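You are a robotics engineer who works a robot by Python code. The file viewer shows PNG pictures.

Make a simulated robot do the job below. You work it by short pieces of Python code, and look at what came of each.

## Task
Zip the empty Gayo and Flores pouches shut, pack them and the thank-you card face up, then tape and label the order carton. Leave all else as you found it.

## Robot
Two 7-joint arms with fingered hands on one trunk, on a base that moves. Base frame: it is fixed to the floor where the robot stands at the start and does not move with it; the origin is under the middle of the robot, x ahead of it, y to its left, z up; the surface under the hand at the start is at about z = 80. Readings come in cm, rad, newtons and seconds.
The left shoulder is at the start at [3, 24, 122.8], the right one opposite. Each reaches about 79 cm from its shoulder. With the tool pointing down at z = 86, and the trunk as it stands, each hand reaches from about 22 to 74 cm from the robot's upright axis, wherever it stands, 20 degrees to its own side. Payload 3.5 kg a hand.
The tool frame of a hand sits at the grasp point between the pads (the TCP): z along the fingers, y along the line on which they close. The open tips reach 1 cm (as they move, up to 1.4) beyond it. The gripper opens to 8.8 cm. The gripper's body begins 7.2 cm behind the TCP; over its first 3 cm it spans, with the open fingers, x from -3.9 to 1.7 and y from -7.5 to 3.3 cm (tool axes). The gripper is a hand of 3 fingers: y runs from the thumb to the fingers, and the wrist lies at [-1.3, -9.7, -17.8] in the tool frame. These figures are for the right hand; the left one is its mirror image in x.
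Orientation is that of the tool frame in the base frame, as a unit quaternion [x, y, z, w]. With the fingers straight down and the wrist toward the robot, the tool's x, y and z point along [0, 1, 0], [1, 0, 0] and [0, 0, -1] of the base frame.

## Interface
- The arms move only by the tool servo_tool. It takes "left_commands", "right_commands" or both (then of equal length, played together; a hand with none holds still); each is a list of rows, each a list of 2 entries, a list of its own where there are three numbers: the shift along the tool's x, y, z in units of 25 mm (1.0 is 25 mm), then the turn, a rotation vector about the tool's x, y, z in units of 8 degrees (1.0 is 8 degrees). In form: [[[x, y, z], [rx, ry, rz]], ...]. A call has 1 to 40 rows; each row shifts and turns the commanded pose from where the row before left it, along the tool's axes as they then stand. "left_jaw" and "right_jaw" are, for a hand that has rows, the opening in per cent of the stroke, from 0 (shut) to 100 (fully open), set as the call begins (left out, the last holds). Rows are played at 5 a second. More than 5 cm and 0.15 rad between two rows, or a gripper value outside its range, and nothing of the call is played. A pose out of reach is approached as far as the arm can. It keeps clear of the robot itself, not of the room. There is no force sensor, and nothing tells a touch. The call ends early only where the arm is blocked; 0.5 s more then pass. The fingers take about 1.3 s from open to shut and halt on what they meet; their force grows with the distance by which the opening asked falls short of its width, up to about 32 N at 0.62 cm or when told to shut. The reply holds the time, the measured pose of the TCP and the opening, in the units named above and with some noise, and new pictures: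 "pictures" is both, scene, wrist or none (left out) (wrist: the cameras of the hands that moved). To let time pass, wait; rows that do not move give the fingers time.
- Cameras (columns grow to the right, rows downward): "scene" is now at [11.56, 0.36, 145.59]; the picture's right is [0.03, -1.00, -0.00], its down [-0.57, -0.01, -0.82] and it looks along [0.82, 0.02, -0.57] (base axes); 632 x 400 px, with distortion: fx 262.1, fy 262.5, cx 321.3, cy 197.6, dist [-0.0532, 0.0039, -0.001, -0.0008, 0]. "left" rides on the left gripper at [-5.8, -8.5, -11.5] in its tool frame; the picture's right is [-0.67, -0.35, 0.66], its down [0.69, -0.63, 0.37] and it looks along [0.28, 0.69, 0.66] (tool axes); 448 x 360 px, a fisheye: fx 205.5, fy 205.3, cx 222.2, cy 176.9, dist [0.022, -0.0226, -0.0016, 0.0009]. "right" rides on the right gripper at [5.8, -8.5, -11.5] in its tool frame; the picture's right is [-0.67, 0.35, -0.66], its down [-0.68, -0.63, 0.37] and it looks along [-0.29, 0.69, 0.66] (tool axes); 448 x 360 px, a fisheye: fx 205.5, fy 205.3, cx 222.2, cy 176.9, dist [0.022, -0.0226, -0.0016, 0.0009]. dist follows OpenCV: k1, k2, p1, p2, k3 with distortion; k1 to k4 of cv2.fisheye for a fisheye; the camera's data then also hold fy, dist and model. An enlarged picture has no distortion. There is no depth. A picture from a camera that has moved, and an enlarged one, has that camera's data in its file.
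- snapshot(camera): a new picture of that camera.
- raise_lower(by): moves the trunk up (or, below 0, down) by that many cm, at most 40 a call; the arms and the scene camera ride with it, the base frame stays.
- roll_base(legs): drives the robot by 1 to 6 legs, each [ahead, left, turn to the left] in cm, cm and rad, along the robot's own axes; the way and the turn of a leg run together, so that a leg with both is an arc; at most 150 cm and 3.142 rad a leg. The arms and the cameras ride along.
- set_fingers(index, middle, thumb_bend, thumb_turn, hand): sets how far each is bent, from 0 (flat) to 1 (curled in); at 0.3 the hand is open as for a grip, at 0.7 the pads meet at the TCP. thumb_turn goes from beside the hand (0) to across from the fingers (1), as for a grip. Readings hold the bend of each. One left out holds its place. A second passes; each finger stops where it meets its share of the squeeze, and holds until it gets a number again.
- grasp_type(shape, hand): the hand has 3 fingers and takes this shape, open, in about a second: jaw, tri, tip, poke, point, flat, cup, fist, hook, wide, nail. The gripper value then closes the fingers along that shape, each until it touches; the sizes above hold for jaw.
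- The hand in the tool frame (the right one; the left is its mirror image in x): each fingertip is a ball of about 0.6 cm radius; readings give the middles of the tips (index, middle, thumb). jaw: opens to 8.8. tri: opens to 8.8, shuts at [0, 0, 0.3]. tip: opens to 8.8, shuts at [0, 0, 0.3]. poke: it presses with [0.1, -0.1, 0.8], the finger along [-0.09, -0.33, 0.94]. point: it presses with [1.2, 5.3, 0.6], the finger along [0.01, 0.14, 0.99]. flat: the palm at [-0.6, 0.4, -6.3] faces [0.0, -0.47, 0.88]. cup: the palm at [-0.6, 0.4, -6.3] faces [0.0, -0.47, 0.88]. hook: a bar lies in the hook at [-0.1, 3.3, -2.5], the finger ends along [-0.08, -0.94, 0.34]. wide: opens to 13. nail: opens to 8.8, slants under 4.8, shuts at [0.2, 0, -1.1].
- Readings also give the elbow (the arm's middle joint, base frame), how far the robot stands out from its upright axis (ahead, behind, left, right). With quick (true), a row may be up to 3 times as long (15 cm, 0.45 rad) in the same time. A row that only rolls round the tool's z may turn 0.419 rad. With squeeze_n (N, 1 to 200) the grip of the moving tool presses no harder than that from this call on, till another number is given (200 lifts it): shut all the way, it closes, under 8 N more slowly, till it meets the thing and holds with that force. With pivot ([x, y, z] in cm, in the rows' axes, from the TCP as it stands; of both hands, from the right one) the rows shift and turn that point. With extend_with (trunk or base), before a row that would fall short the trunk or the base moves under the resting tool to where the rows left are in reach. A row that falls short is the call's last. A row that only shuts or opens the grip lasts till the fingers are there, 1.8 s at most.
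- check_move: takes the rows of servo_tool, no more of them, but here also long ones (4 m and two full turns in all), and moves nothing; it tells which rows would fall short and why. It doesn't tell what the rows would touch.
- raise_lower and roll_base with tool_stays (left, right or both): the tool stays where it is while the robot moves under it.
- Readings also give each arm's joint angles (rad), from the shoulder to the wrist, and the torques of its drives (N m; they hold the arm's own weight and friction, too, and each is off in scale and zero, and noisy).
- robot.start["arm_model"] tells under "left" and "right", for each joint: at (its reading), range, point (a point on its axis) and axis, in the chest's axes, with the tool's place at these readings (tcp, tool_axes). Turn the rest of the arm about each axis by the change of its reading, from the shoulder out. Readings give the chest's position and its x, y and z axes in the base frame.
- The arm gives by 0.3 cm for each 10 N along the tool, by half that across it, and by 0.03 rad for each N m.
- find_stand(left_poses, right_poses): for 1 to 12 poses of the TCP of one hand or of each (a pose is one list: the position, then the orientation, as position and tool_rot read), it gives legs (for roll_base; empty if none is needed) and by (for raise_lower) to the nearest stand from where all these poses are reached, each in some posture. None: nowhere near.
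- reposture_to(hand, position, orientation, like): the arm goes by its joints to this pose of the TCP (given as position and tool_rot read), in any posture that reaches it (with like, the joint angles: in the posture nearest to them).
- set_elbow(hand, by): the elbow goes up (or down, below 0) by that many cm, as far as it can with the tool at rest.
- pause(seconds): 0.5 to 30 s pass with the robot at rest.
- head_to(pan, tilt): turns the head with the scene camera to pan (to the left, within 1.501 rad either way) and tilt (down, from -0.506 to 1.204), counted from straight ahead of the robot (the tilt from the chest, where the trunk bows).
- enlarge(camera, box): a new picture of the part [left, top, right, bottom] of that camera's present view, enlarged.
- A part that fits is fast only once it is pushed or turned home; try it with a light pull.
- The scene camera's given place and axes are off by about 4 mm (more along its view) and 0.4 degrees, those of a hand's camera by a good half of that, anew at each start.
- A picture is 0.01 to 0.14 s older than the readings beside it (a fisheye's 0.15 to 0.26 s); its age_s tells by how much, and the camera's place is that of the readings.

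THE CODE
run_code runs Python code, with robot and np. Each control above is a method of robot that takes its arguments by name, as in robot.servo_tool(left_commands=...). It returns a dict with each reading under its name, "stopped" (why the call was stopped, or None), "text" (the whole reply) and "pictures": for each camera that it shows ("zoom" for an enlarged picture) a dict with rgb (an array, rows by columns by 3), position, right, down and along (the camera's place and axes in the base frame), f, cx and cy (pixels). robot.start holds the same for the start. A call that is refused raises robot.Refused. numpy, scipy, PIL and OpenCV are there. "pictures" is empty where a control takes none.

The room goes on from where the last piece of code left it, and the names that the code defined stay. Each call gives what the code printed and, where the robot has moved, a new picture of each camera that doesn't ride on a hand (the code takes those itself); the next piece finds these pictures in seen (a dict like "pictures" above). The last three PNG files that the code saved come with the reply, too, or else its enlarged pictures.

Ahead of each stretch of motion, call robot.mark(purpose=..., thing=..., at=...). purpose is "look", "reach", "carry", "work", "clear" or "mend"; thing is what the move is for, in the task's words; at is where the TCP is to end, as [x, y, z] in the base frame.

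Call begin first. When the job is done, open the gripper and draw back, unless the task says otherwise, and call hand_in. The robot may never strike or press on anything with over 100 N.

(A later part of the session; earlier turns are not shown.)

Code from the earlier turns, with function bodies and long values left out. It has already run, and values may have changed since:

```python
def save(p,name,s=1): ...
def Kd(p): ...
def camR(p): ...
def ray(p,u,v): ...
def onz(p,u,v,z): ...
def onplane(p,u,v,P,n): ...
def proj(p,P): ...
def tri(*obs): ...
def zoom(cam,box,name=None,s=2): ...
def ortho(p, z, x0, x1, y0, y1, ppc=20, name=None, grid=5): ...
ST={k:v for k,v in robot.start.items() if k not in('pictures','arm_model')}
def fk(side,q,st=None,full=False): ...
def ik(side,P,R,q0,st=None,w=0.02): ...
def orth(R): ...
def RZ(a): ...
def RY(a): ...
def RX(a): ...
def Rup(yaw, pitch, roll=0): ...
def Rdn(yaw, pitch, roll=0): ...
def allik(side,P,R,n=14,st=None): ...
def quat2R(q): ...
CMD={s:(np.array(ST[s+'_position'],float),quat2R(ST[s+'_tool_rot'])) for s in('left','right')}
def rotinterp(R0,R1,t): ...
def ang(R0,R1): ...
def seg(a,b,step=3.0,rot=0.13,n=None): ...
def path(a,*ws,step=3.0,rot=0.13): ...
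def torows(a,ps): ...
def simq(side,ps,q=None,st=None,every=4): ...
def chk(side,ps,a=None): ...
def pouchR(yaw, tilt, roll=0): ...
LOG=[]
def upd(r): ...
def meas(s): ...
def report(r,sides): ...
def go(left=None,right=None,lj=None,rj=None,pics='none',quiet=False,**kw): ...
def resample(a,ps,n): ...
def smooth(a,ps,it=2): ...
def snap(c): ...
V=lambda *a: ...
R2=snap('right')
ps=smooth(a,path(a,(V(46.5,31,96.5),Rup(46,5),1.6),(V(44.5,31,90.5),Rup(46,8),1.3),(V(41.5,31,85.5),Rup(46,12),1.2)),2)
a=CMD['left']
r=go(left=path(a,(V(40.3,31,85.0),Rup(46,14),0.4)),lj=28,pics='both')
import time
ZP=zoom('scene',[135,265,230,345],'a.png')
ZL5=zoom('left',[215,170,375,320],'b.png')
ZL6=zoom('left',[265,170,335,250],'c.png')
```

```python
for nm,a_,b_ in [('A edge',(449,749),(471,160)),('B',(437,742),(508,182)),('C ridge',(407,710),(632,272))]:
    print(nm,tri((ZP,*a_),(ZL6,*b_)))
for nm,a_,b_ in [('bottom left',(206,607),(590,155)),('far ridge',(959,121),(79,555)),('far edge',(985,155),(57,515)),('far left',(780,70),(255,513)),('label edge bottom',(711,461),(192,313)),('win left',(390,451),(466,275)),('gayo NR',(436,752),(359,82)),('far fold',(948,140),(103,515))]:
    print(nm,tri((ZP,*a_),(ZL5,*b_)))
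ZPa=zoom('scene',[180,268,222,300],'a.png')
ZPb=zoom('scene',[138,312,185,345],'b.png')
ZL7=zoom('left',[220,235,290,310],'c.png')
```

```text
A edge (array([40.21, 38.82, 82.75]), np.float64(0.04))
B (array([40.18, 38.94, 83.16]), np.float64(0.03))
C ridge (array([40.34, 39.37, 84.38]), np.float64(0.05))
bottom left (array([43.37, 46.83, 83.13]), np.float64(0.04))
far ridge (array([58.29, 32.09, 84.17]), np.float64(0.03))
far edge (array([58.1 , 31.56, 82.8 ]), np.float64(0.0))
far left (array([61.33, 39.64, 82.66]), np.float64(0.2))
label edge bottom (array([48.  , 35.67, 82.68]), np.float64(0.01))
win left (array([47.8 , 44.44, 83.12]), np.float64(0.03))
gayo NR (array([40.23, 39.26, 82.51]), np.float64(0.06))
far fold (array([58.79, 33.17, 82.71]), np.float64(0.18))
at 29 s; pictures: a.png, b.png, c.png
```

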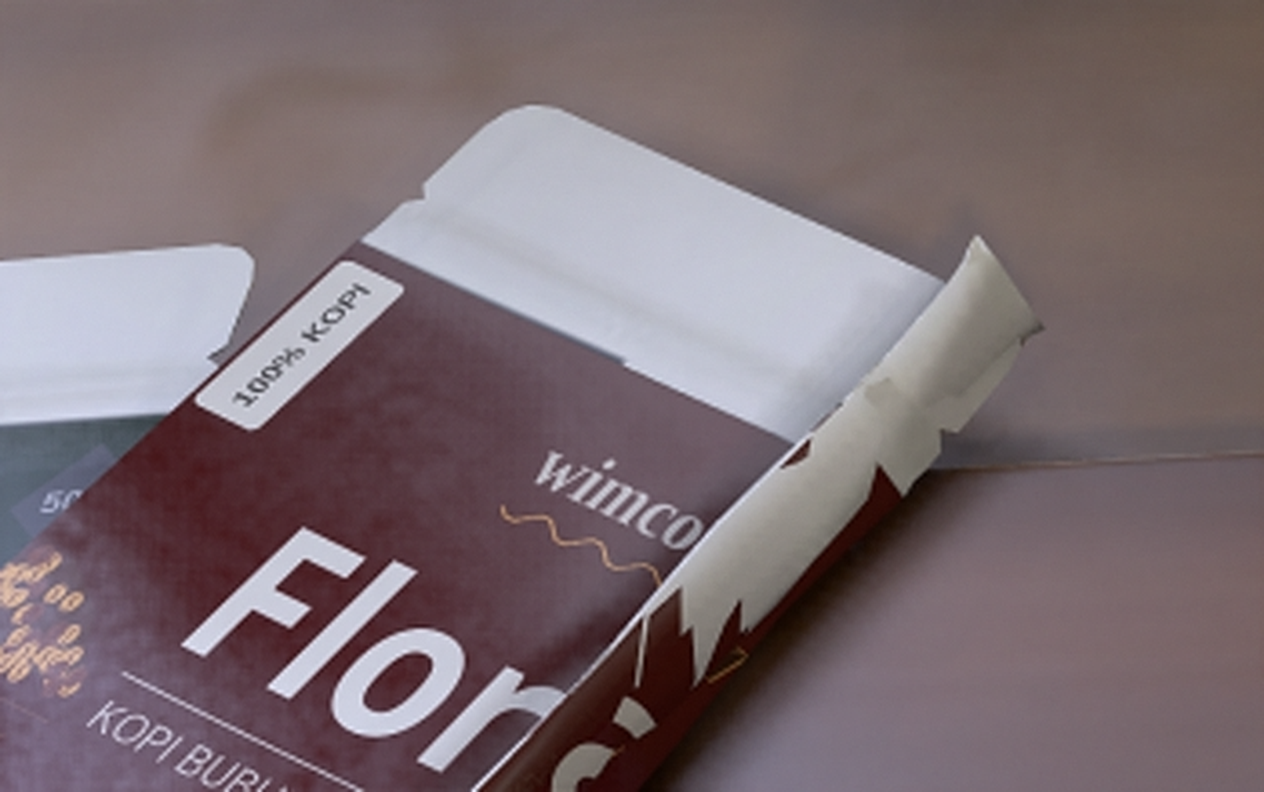

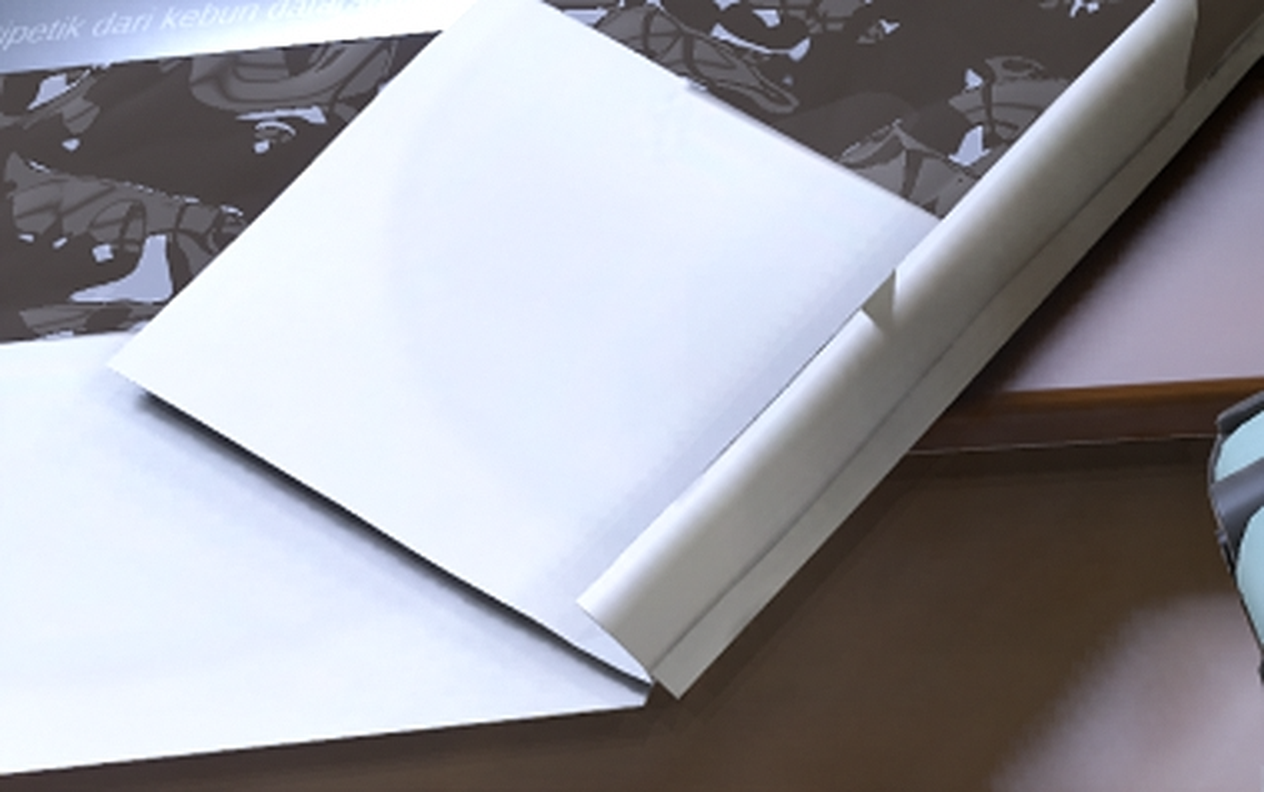

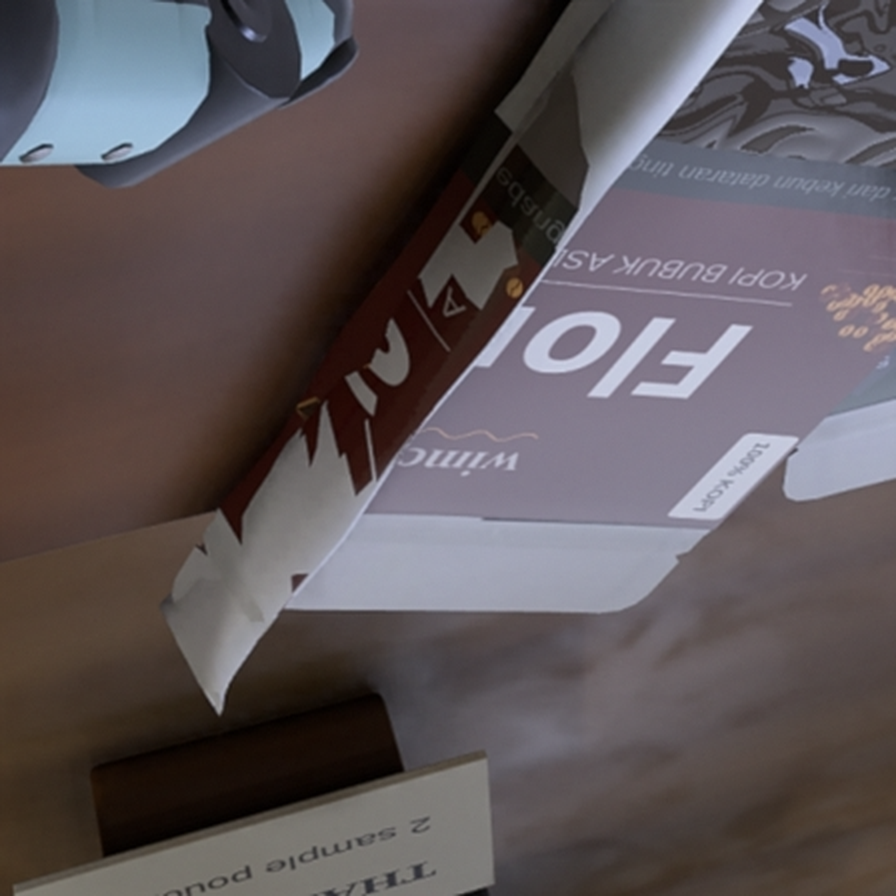

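```python
uF=V(0.937,-0.349,0); rF=V(-0.349,-0.937,0)
line5=lambda s: V(40.2,38.85,0)+uF*s
Rsm=Rup(69.5,90)
c=line5(12.0)-rF*3.0
print(c)
a=CMD['left']
ps=smooth(a,path(a,(V(41,31.5,90),Rup(52,35)),(c+V(0,0,89),Rup(65,78)),(c+V(0,0,86.2),Rsm,1.5)),2)
simq('left',ps); chk('left',ps)
print([l['left_joint torques'] for l in LOG])
```

```text
[52.49 37.47  0.  ]
0 [40.53 31.17 86.67] [ 0.46  0.85 -0.86  2.04  1.04 -2.14 -0.57] 0.0
4 [44.28 33.21 89.71] [ 0.58  0.92 -0.59  1.81  1.64 -2.06 -0.77] 0.0
8 [50.75 36.57 89.06] [ 0.79  0.79 -0.46  1.08  1.99 -2.1  -1.14] 0.0
11 [52.49 37.47 86.2 ] [ 1.09  0.62 -0.43  0.19  2.08 -2.11 -1.56] 1.02
left hand would fall short: row 12 (row 12: the arm is stretched; short by 0.8 cm and 0.07 rad; the last pose is in reach with the trunk moved by -10.0 cm; with extend_with the robot looks for a place from which the rows are in reach)
left fingertips at the last pose, as now bent (base frame): [[51.4, 36.0, 85.8], [52.8, 35.5, 85.7], [53.1, 39.3, 85.8]]
[[5.52, 3.56, 5.16, 4.19, -0.19, -0.27, -0.05], [5.55, 4.79, 4.49, 1.62, -0.04, -0.08, -0.09], [6.55, 4.11, 5.7, 3.67, -0.21, -0.19, -0.06], [5.4, 4.13, 5.28, 3.12, -0.34, -0.22, -0.05], [6.64, 3.08, 5.1, 3.65, -0.3, -0.24, -0.07], [6.81, 3.15, 5.59, 4.04, -0.19, -0.37, -0.04]]
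at 29 s; pictures: scene
```

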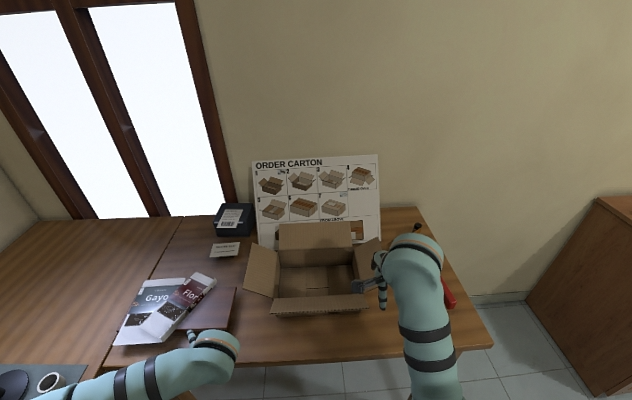

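```python
Lc=snap('left')
save(ortho(Lc,0,-30,70,-50,90,ppc=7,grid=10),'a.png')
save(ortho(R2,0,-30,70,-70,70,ppc=7,grid=10),'b.png')
Sc=snap('scene')
save(ortho(Sc,80,20,105,-50,90,ppc=8,grid=10),'c.png')
print(ST['stands out'],ST['robot x, y, heading'])
```

```text
[52.9, 23.0, 50.6, 30.6] [-0.17, 0.05, 0.001]
at 29 s; pictures: a.png, b.png, c.png
```

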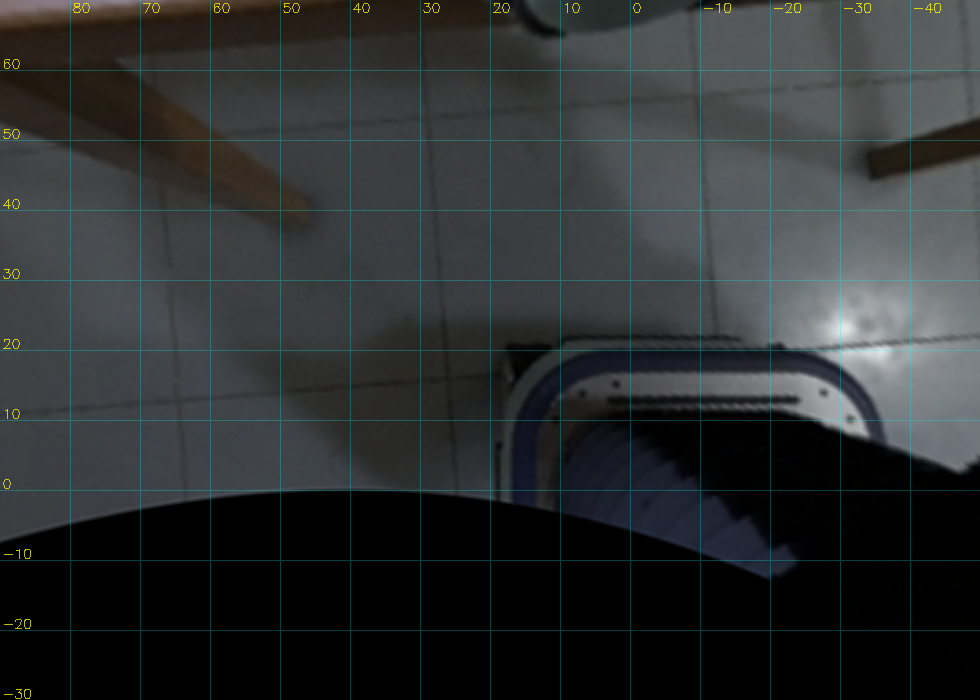

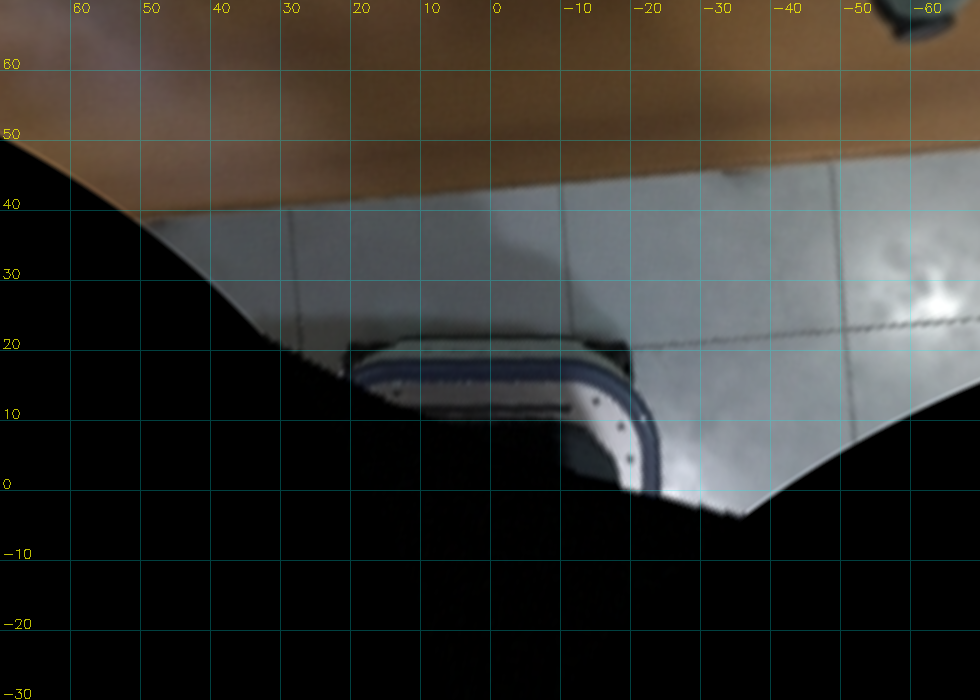

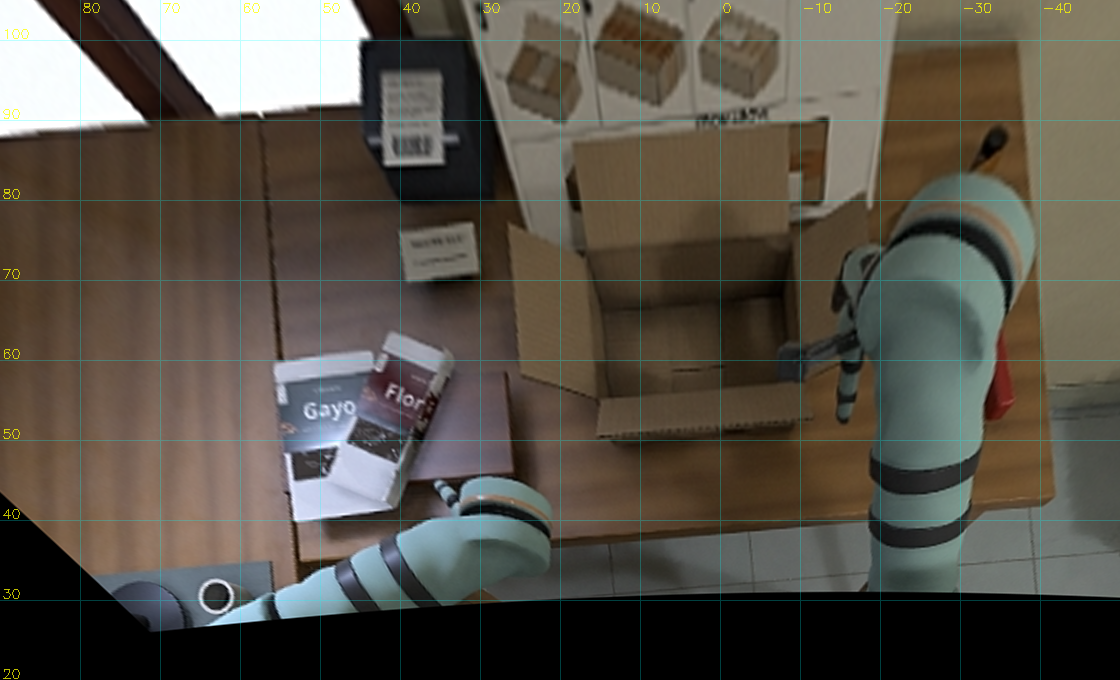

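```python
robot.mark(purpose='mend',thing='Flores pouch',at=[52.5,37.5,86])
a=CMD['left']
ps=smooth(a,path(a,(V(40,29,89),Rup(50,26)),(V(41,23,93),Rup(58,52))),2)
r=go(left=ps)
def rebase(sides=('left','right')):
    for s in sides: CMD[s]=meas(s)
def roll(legs,**kw):
    b0=np.array(ST['robot x, y, heading']); r=robot.roll_base(legs=legs,**kw); upd(r); print(r['text'][:1500]); rebase(); return r
r=roll([[10,15,0]])
r=robot.head_to(pan=0.25,tilt=0.85); upd(r)
for s in('left','right'):
    p,R=fk(s,ST[s+'_joint angles']); print(s,CMD[s][0],meas(s)[0],p)
```

```text
t 31.0 stopped: None
  left [41.06 23.22 92.96] err [ 0.06  0.22 -0.04] rot [-0.32  0.19 -0.01] w 2.27 q [ 0.69  0.77 -0.64  1.96  1.91 -2.37 -0.27]
time_s: 33.1
left_position: [51.01, 38.02, 93.08]
left_tool_rot: [0.91, -0.261, 0.089, -0.31]
left_width: 2.27
left_shape: jaw
left_bend: [0.59, 0.59, 0.6, 1.0]
left_fingertips: [[-0.41, 1.81, 0.28], [0.94, 1.75, 0.5], [-0.05, -1.89, 0.28]]
left_joint angles: [0.688, 0.768, -0.644, 1.958, 1.909, -2.37, -0.269]
left_joint torques: [9.26, 3.74, 6.17, 3.24, 0.03, -0.06, -0.02]
left_elbow: [32.35, 56.06, 106.65]
right_position: [56.5, 4.13, 98.24]
right_tool_rot: [0.707, 0.707, -0.002, 0.0]
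right_width: 8.77
right_shape: jaw
right_bend: [0.3, 0.3, 0.3, 0.97]
right_fingertips: [[0.55, 4.87, 0.23], [-0.96, 5.06, 0.26], [0.1, -4.98, 0.16]]
right_joint angles: [0.464, -0.129, -0.164, 2.049, 0.592, -2.281, 1.021]
right_joint torques: [9.14, -2.21, -0.2, 4.33, -0.06, 0.13, 0.09]
right_elbow: [26.78, -3.5, 95.85]
trunk travel left (down, up): [-30.5, 15.0]
robot x, y, heading: [10.1, 14.91, 0.001]
stands out: [52.9, 25.1, 48.9, 30.5]
chest position: [9.02, 15.08, 122.96]
chest axes: [[0.998, 0.0011, -0.0639], [-0.0011, 1.0, -0.0013], [0.0639, 0.0014, 0.998]]
head pan, tilt: [0.024, 0.55]
left [51.01 38.02 93.08] [50.88 38.03 92.99] [50.77 37.68 93.22]
right [56.5   4.13 98.24] [56.41  3.82 98.25] [56.26  3.66 98.4 ]
at 34 s; pictures: scene
```

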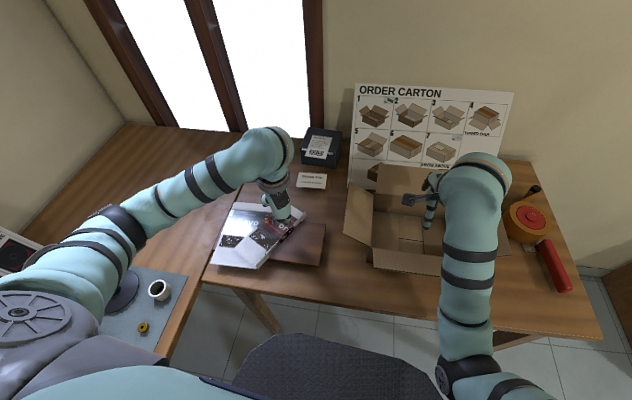

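```python
CMD['left']=((CMD['left'][0]+meas('left')[0])/2,meas('left')[1]); CMD['right']=((CMD['right'][0]+meas('right')[0])/2,meas('right')[1])
G1=zoom('scene',[490,175,590,300],'a.png')
L8=snap('left'); save(L8,'b.png',2)
ZP=zoom('scene',[205,185,335,275],'c.png')
```

```text
at 34 s; pictures: a.png, b.png, c.png
```

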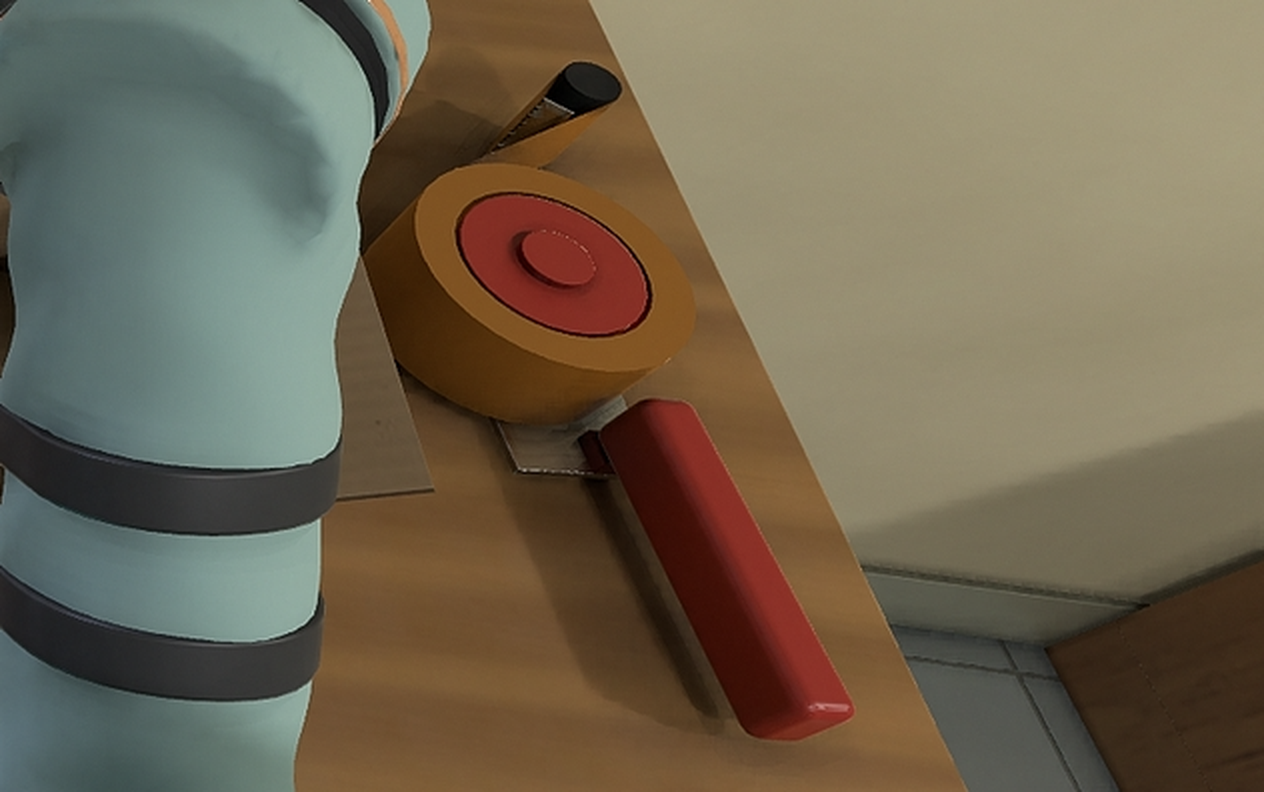

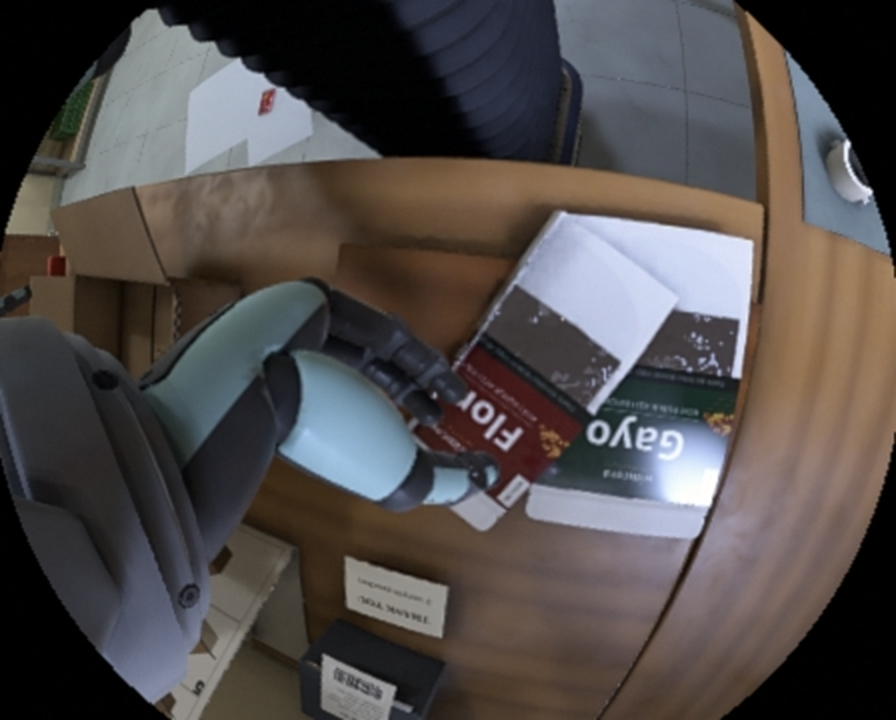

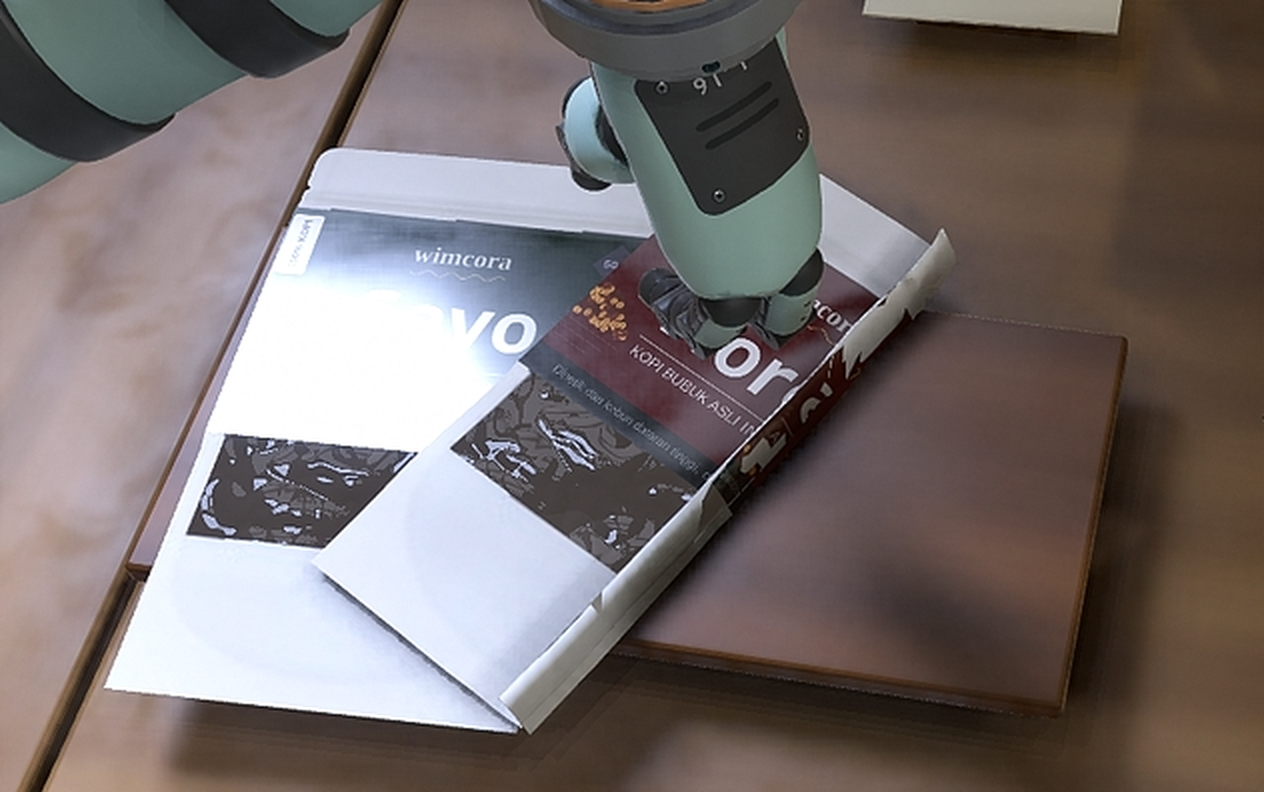

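```python
ZL8=zoom('left',[215,95,385,275],'a.png')
a=CMD['left']
c=line5(12.0)-rF*3.1
ps=smooth(a,path(a,(c+V(0,0,88.5),Rup(67,82)),(c+V(0,0,85.6),Rsm,1.0)),1)
r=go(left=ps,lj=18,pics='both')
print(ST['left_fingertips'],ST['left_bend'])
ZL9=zoom('left',[170,120,330,280],'b.png')
ZP9=zoom('scene',[240,190,320,260],'c.png')
```

```text
t 36.2 stopped: None
  left [52.46 37.55 85.56] err [-0.07 -0.02 -0.04] rot [-0.23  0.04 -0.01] w 1.68 q [ 0.51  0.59 -0.28  1.45  2.07 -2.13 -0.78]
[[-0.53, 1.37, 0.38], [0.97, 1.44, 0.4], [0.07, -1.34, 0.27]] [0.62, 0.63, 0.62, 1.0]
at 36 s; pictures: scene, a.png, b.png, c.png
```

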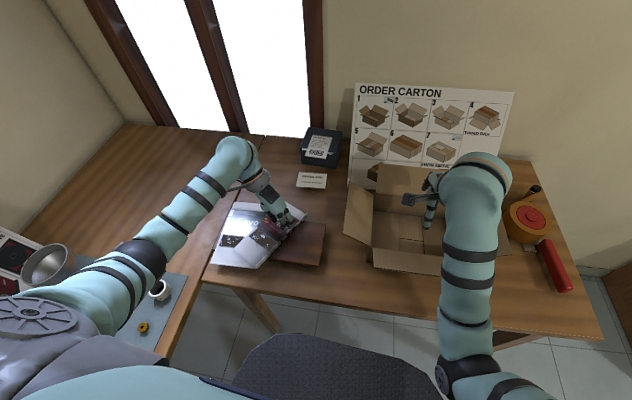

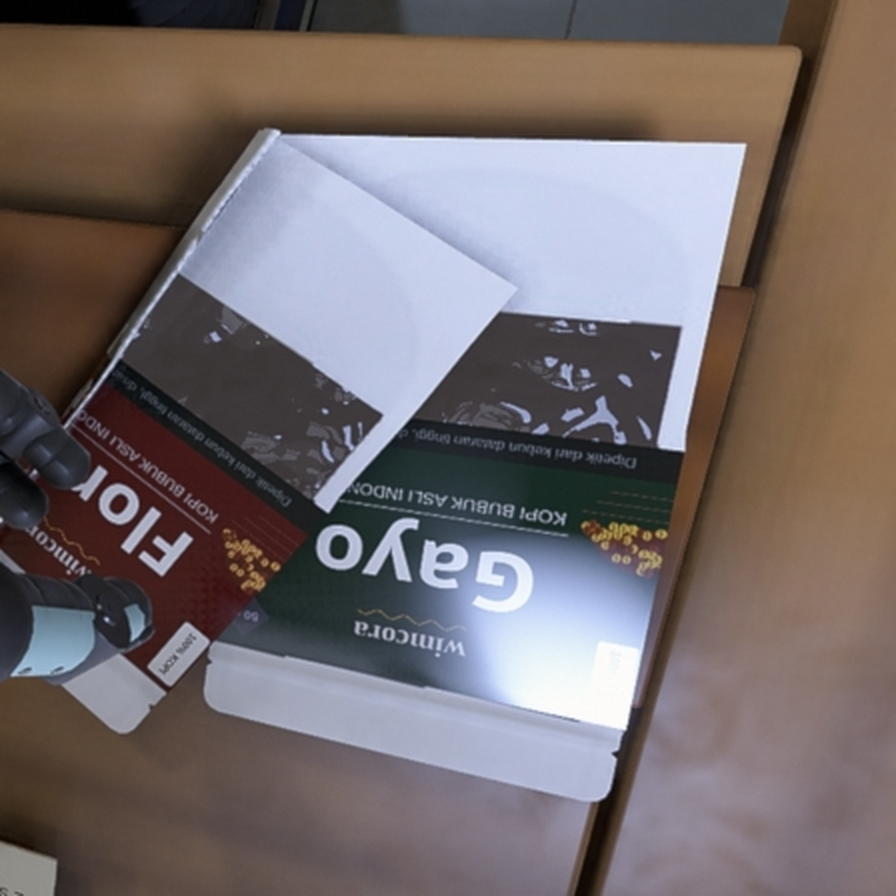

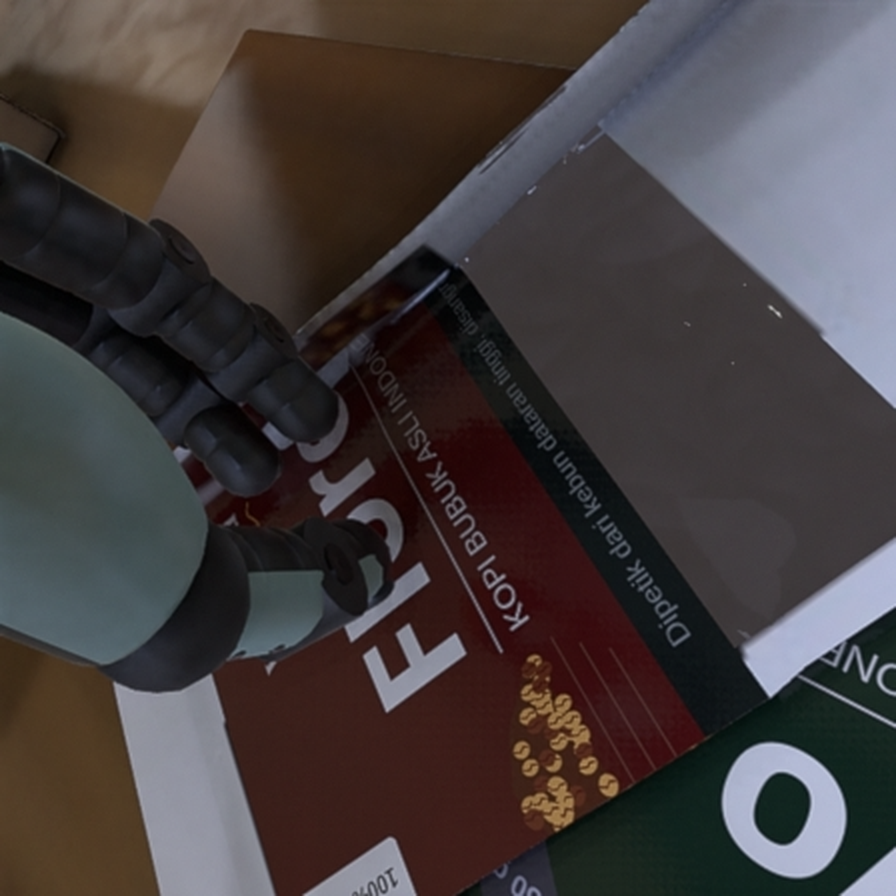

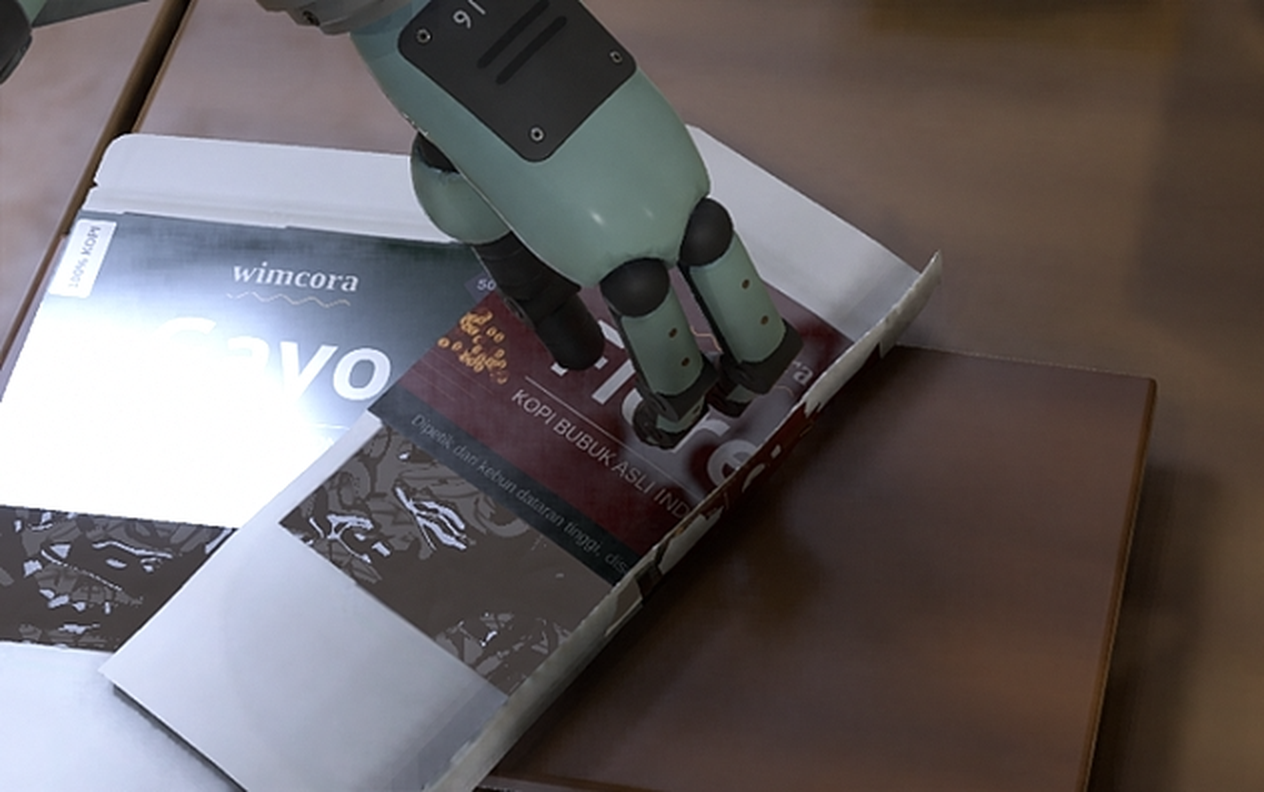

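```python
ZPa=zoom('scene',[240,190,320,260],'a.png')
r=robot.pause(seconds=3); upd(r)
ZPb=zoom('scene',[240,190,320,260],'b.png')
ZL9=zoom('left',[170,120,330,280],'c.png')
```

```text
at 39 s; pictures: scene, a.png, b.png, c.png
```

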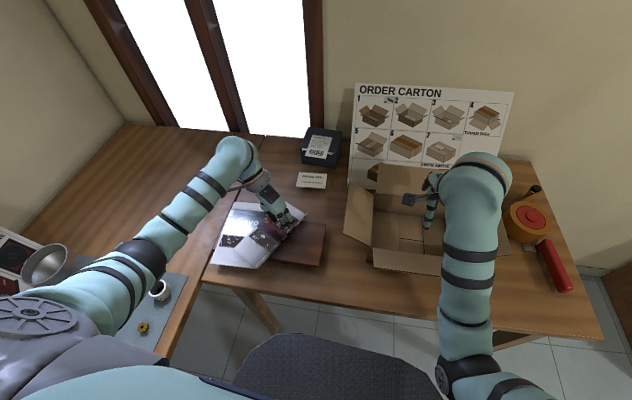

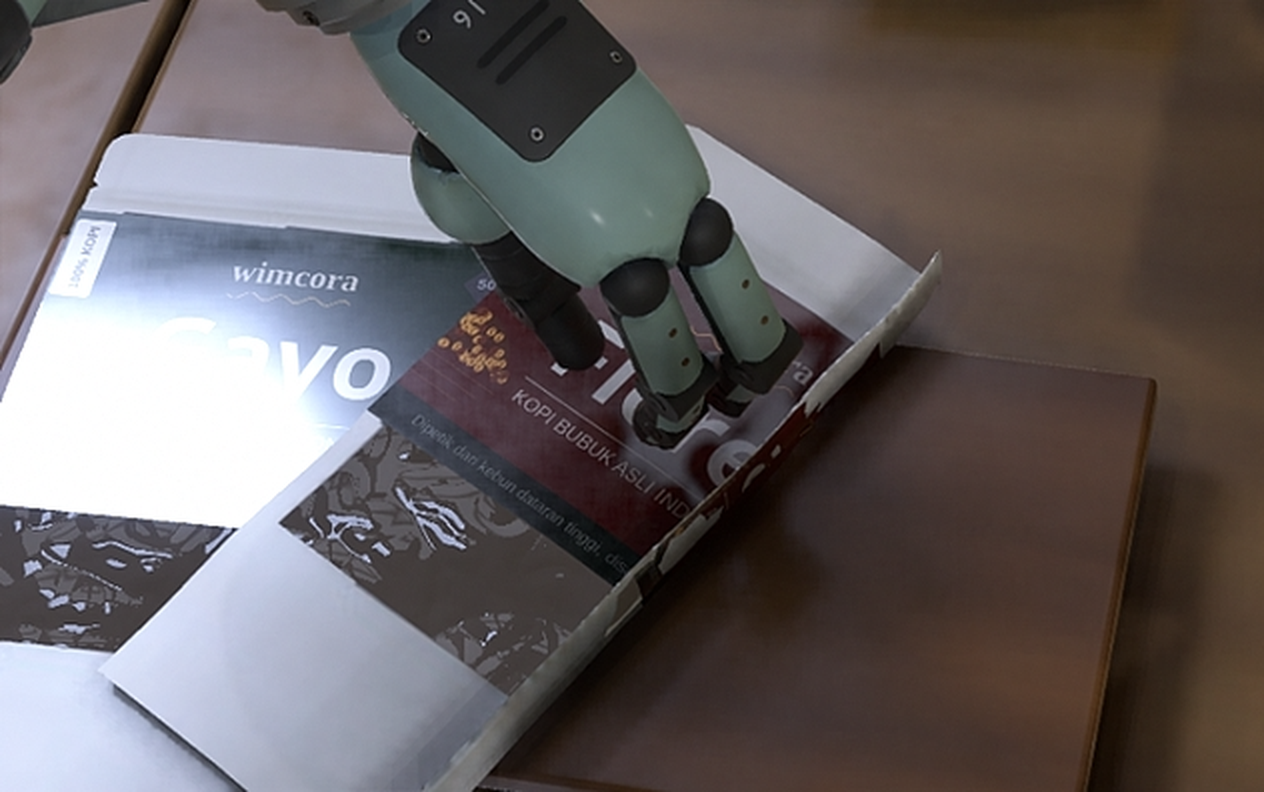

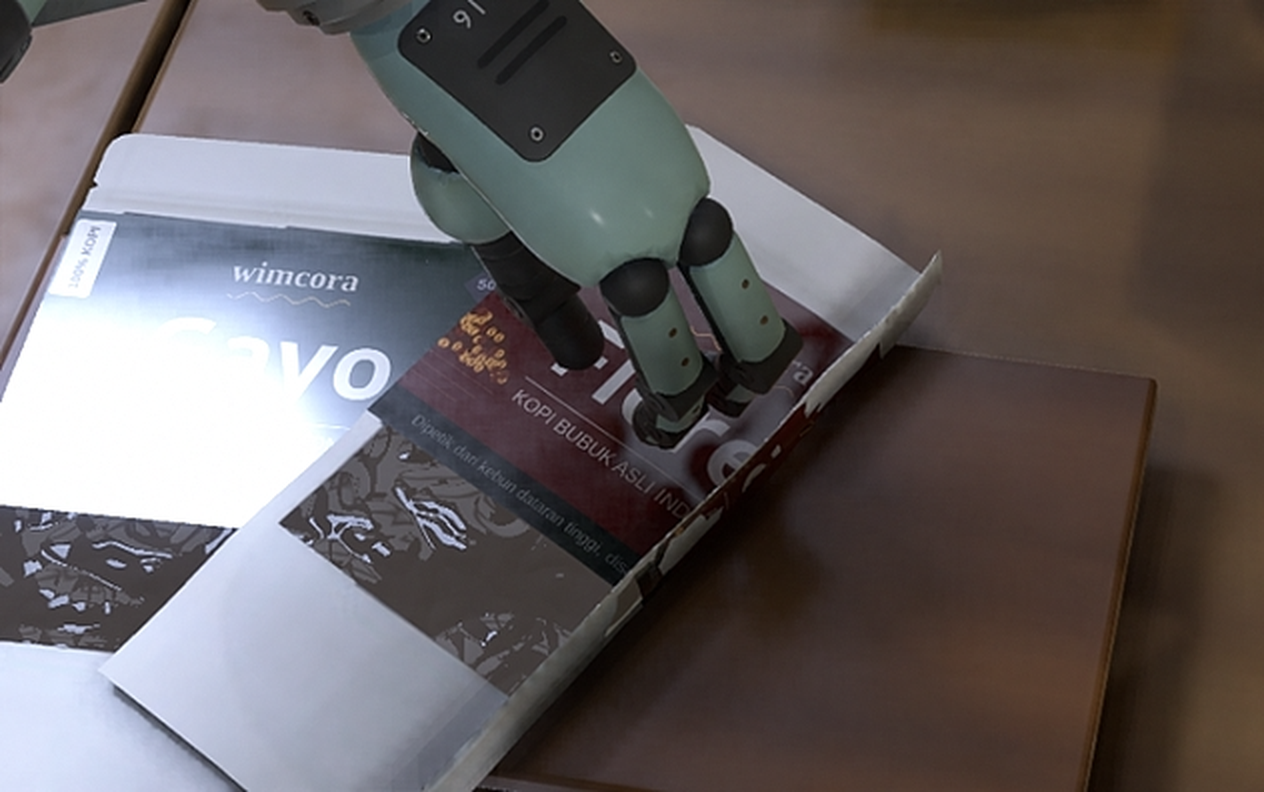

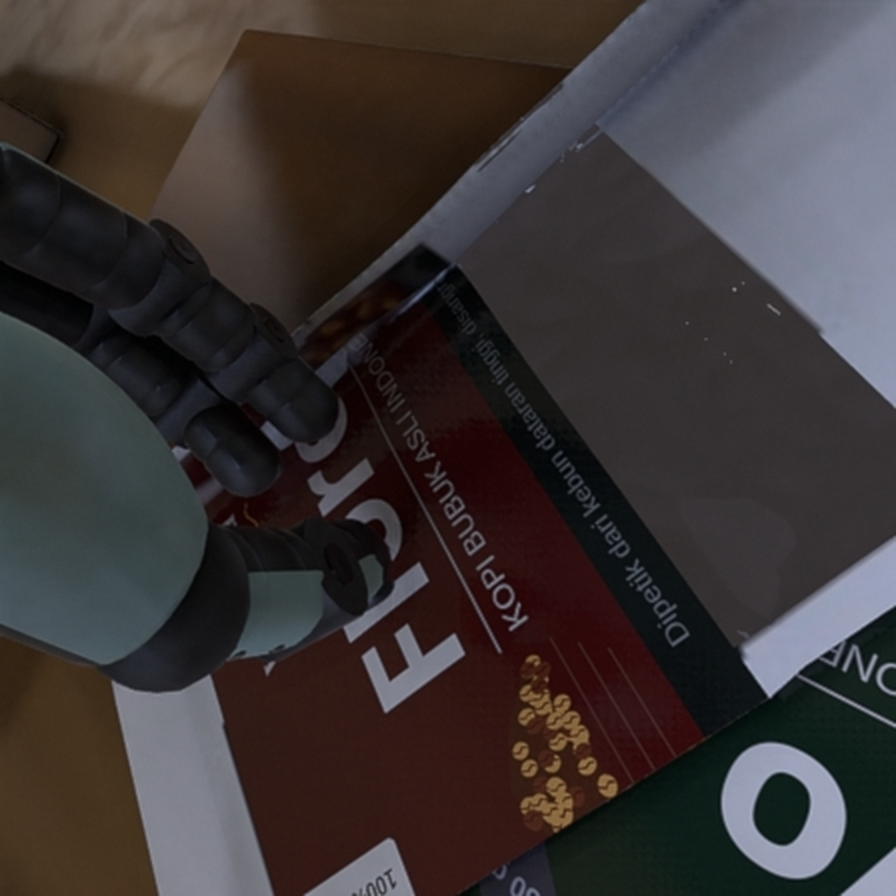

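```python
print(tri((ZPb,369,412),(ZL9,770,698)),tri((ZL8,329,514),(ZL9,770,698)),tri((ZPb,369,412),(ZL8,329,514)))
print(tri((ZPb,279,522),(ZL8,383,414)))
print('underline end',tri((ZPb,524,373),(ZL9,501,653)),tri((ZL8,217,505),(ZL9,501,653)))
print('band at fold',tri((ZPb,612,583),(ZL9,457,266)))
print('band ridge top',tri((ZPb,640,573),(ZL9,422,243)))
print('board NR',tri((ZP,1062,712),(ZL9,245,30)))
```

```text
(array([51.22, 43.66, 83.23]), np.float64(0.1)) (array([51.29, 43.6 , 83.18]), np.float64(0.02)) (array([51.21, 43.66, 83.19]), np.float64(0.09))
(array([47.71, 44.29, 83.65]), np.float64(0.1))
underline end (array([52.96, 40.42, 83.43]), np.float64(0.05)) (array([52.62, 40.2 , 82.86]), np.float64(0.51))
band at fold (array([48.04, 36.28, 83.81]), np.float64(0.11))
band ridge top (array([48.09, 35.64, 84.28]), np.float64(0.01))
board NR (array([44.48, 24.67, 82.8 ]), np.float64(0.09))
at 39 s; pictures: none, as the robot has not moved
```

```python
def fingers(hand,**k):
    r=robot.set_fingers(hand=hand,**k); upd(r); print('t',r['time_s'],r['stopped'],meas(hand)[0]-CMD[hand][0],ST[hand+'_fingertips'],ST[hand+'_bend']); return r
def tips(s):
    p,R=meas(s); return np.array([p+R@np.array(t) for t in ST[s+'_fingertips']])
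a=CMD['left']
Rsm2=Rup(69.5,87)   # thumb side a little lower?
t0=np.array([[0,-1.34,.3],[0,1.4,.4],[0,4.4,.3]])
for R in(Rsm,Rup(69.5,87),Rup(69.5,93)): print((R@t0.T)[2])
```

```text
[-0.3 -0.4 -0.3]
[-0.23 -0.47 -0.53]
[-0.37 -0.33 -0.07]
at 39 s; pictures: none, as the robot has not moved
```

```python
Rsm2=Rup(69.5,92.5)
r=go(left=path(a,(c+V(0,0,83.8),Rsm2,0.6)))
print(tips('left'),ST['left_joint torques'])
r=fingers('left',index=0.36,middle=0.36)
print(tips('left'),ST['left_joint torques'])
ZPb=zoom('scene',[240,190,320,260],'b.png')
ZL9=zoom('left',[150,100,330,280],'c.png')
```

```text
t 40.5 stopped: None
  left [52.41 37.46 83.84] err [-0.12 -0.11  0.04] rot [ 0.05  0.   -0.12] w 1.65 q [ 0.51  0.56 -0.27  1.37  2.06 -2.12 -0.85]
[[51.43 36.35 83.52]
 [52.81 35.76 83.5 ]
 [52.94 38.68 83.51]] [8.22, 3.49, 3.16, 3.61, -0.04, 0.09, -0.03]
t 41.6 None [-0.1  -0.13  0.07] [[-0.46, 4.33, 0.38], [0.98, 4.25, 0.45], [0.0, -1.34, 0.25]] [0.36, 0.36, 0.65, 1.0]
[[50.47 33.54 83.68]
 [51.84 33.1  83.6 ]
 [52.9  38.68 83.56]] [7.7, 4.14, 3.41, 3.73, -0.02, -0.02, -0.05]
at 42 s; pictures: scene, b.png, c.png
```

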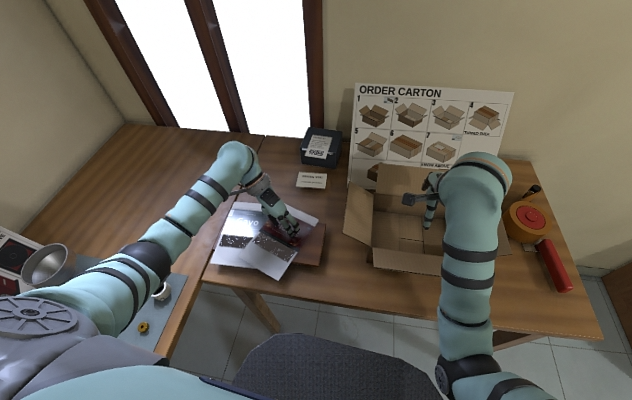

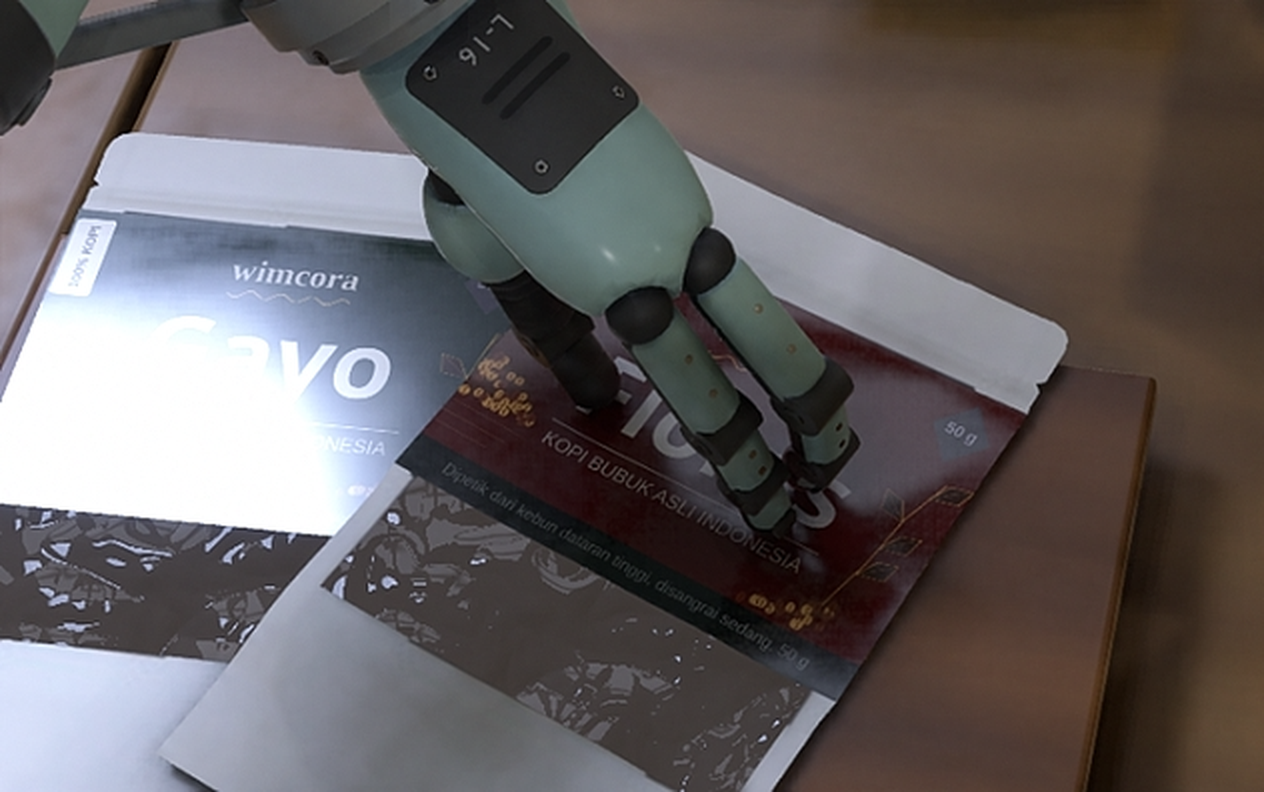

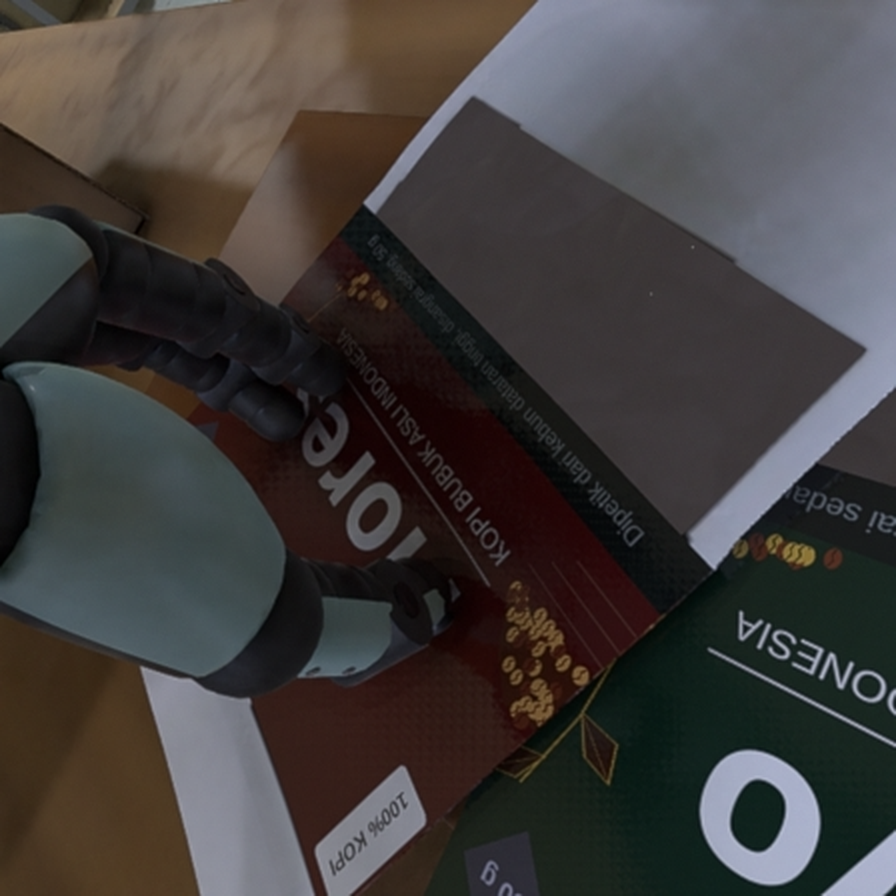

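```python
ZP=zoom('scene',[205,190,335,290])
save(ortho(ZP,83.0,34,64,22,56,ppc=28,grid=2),'a.png')
```

```text
at 46 s; pictures: a.png
```

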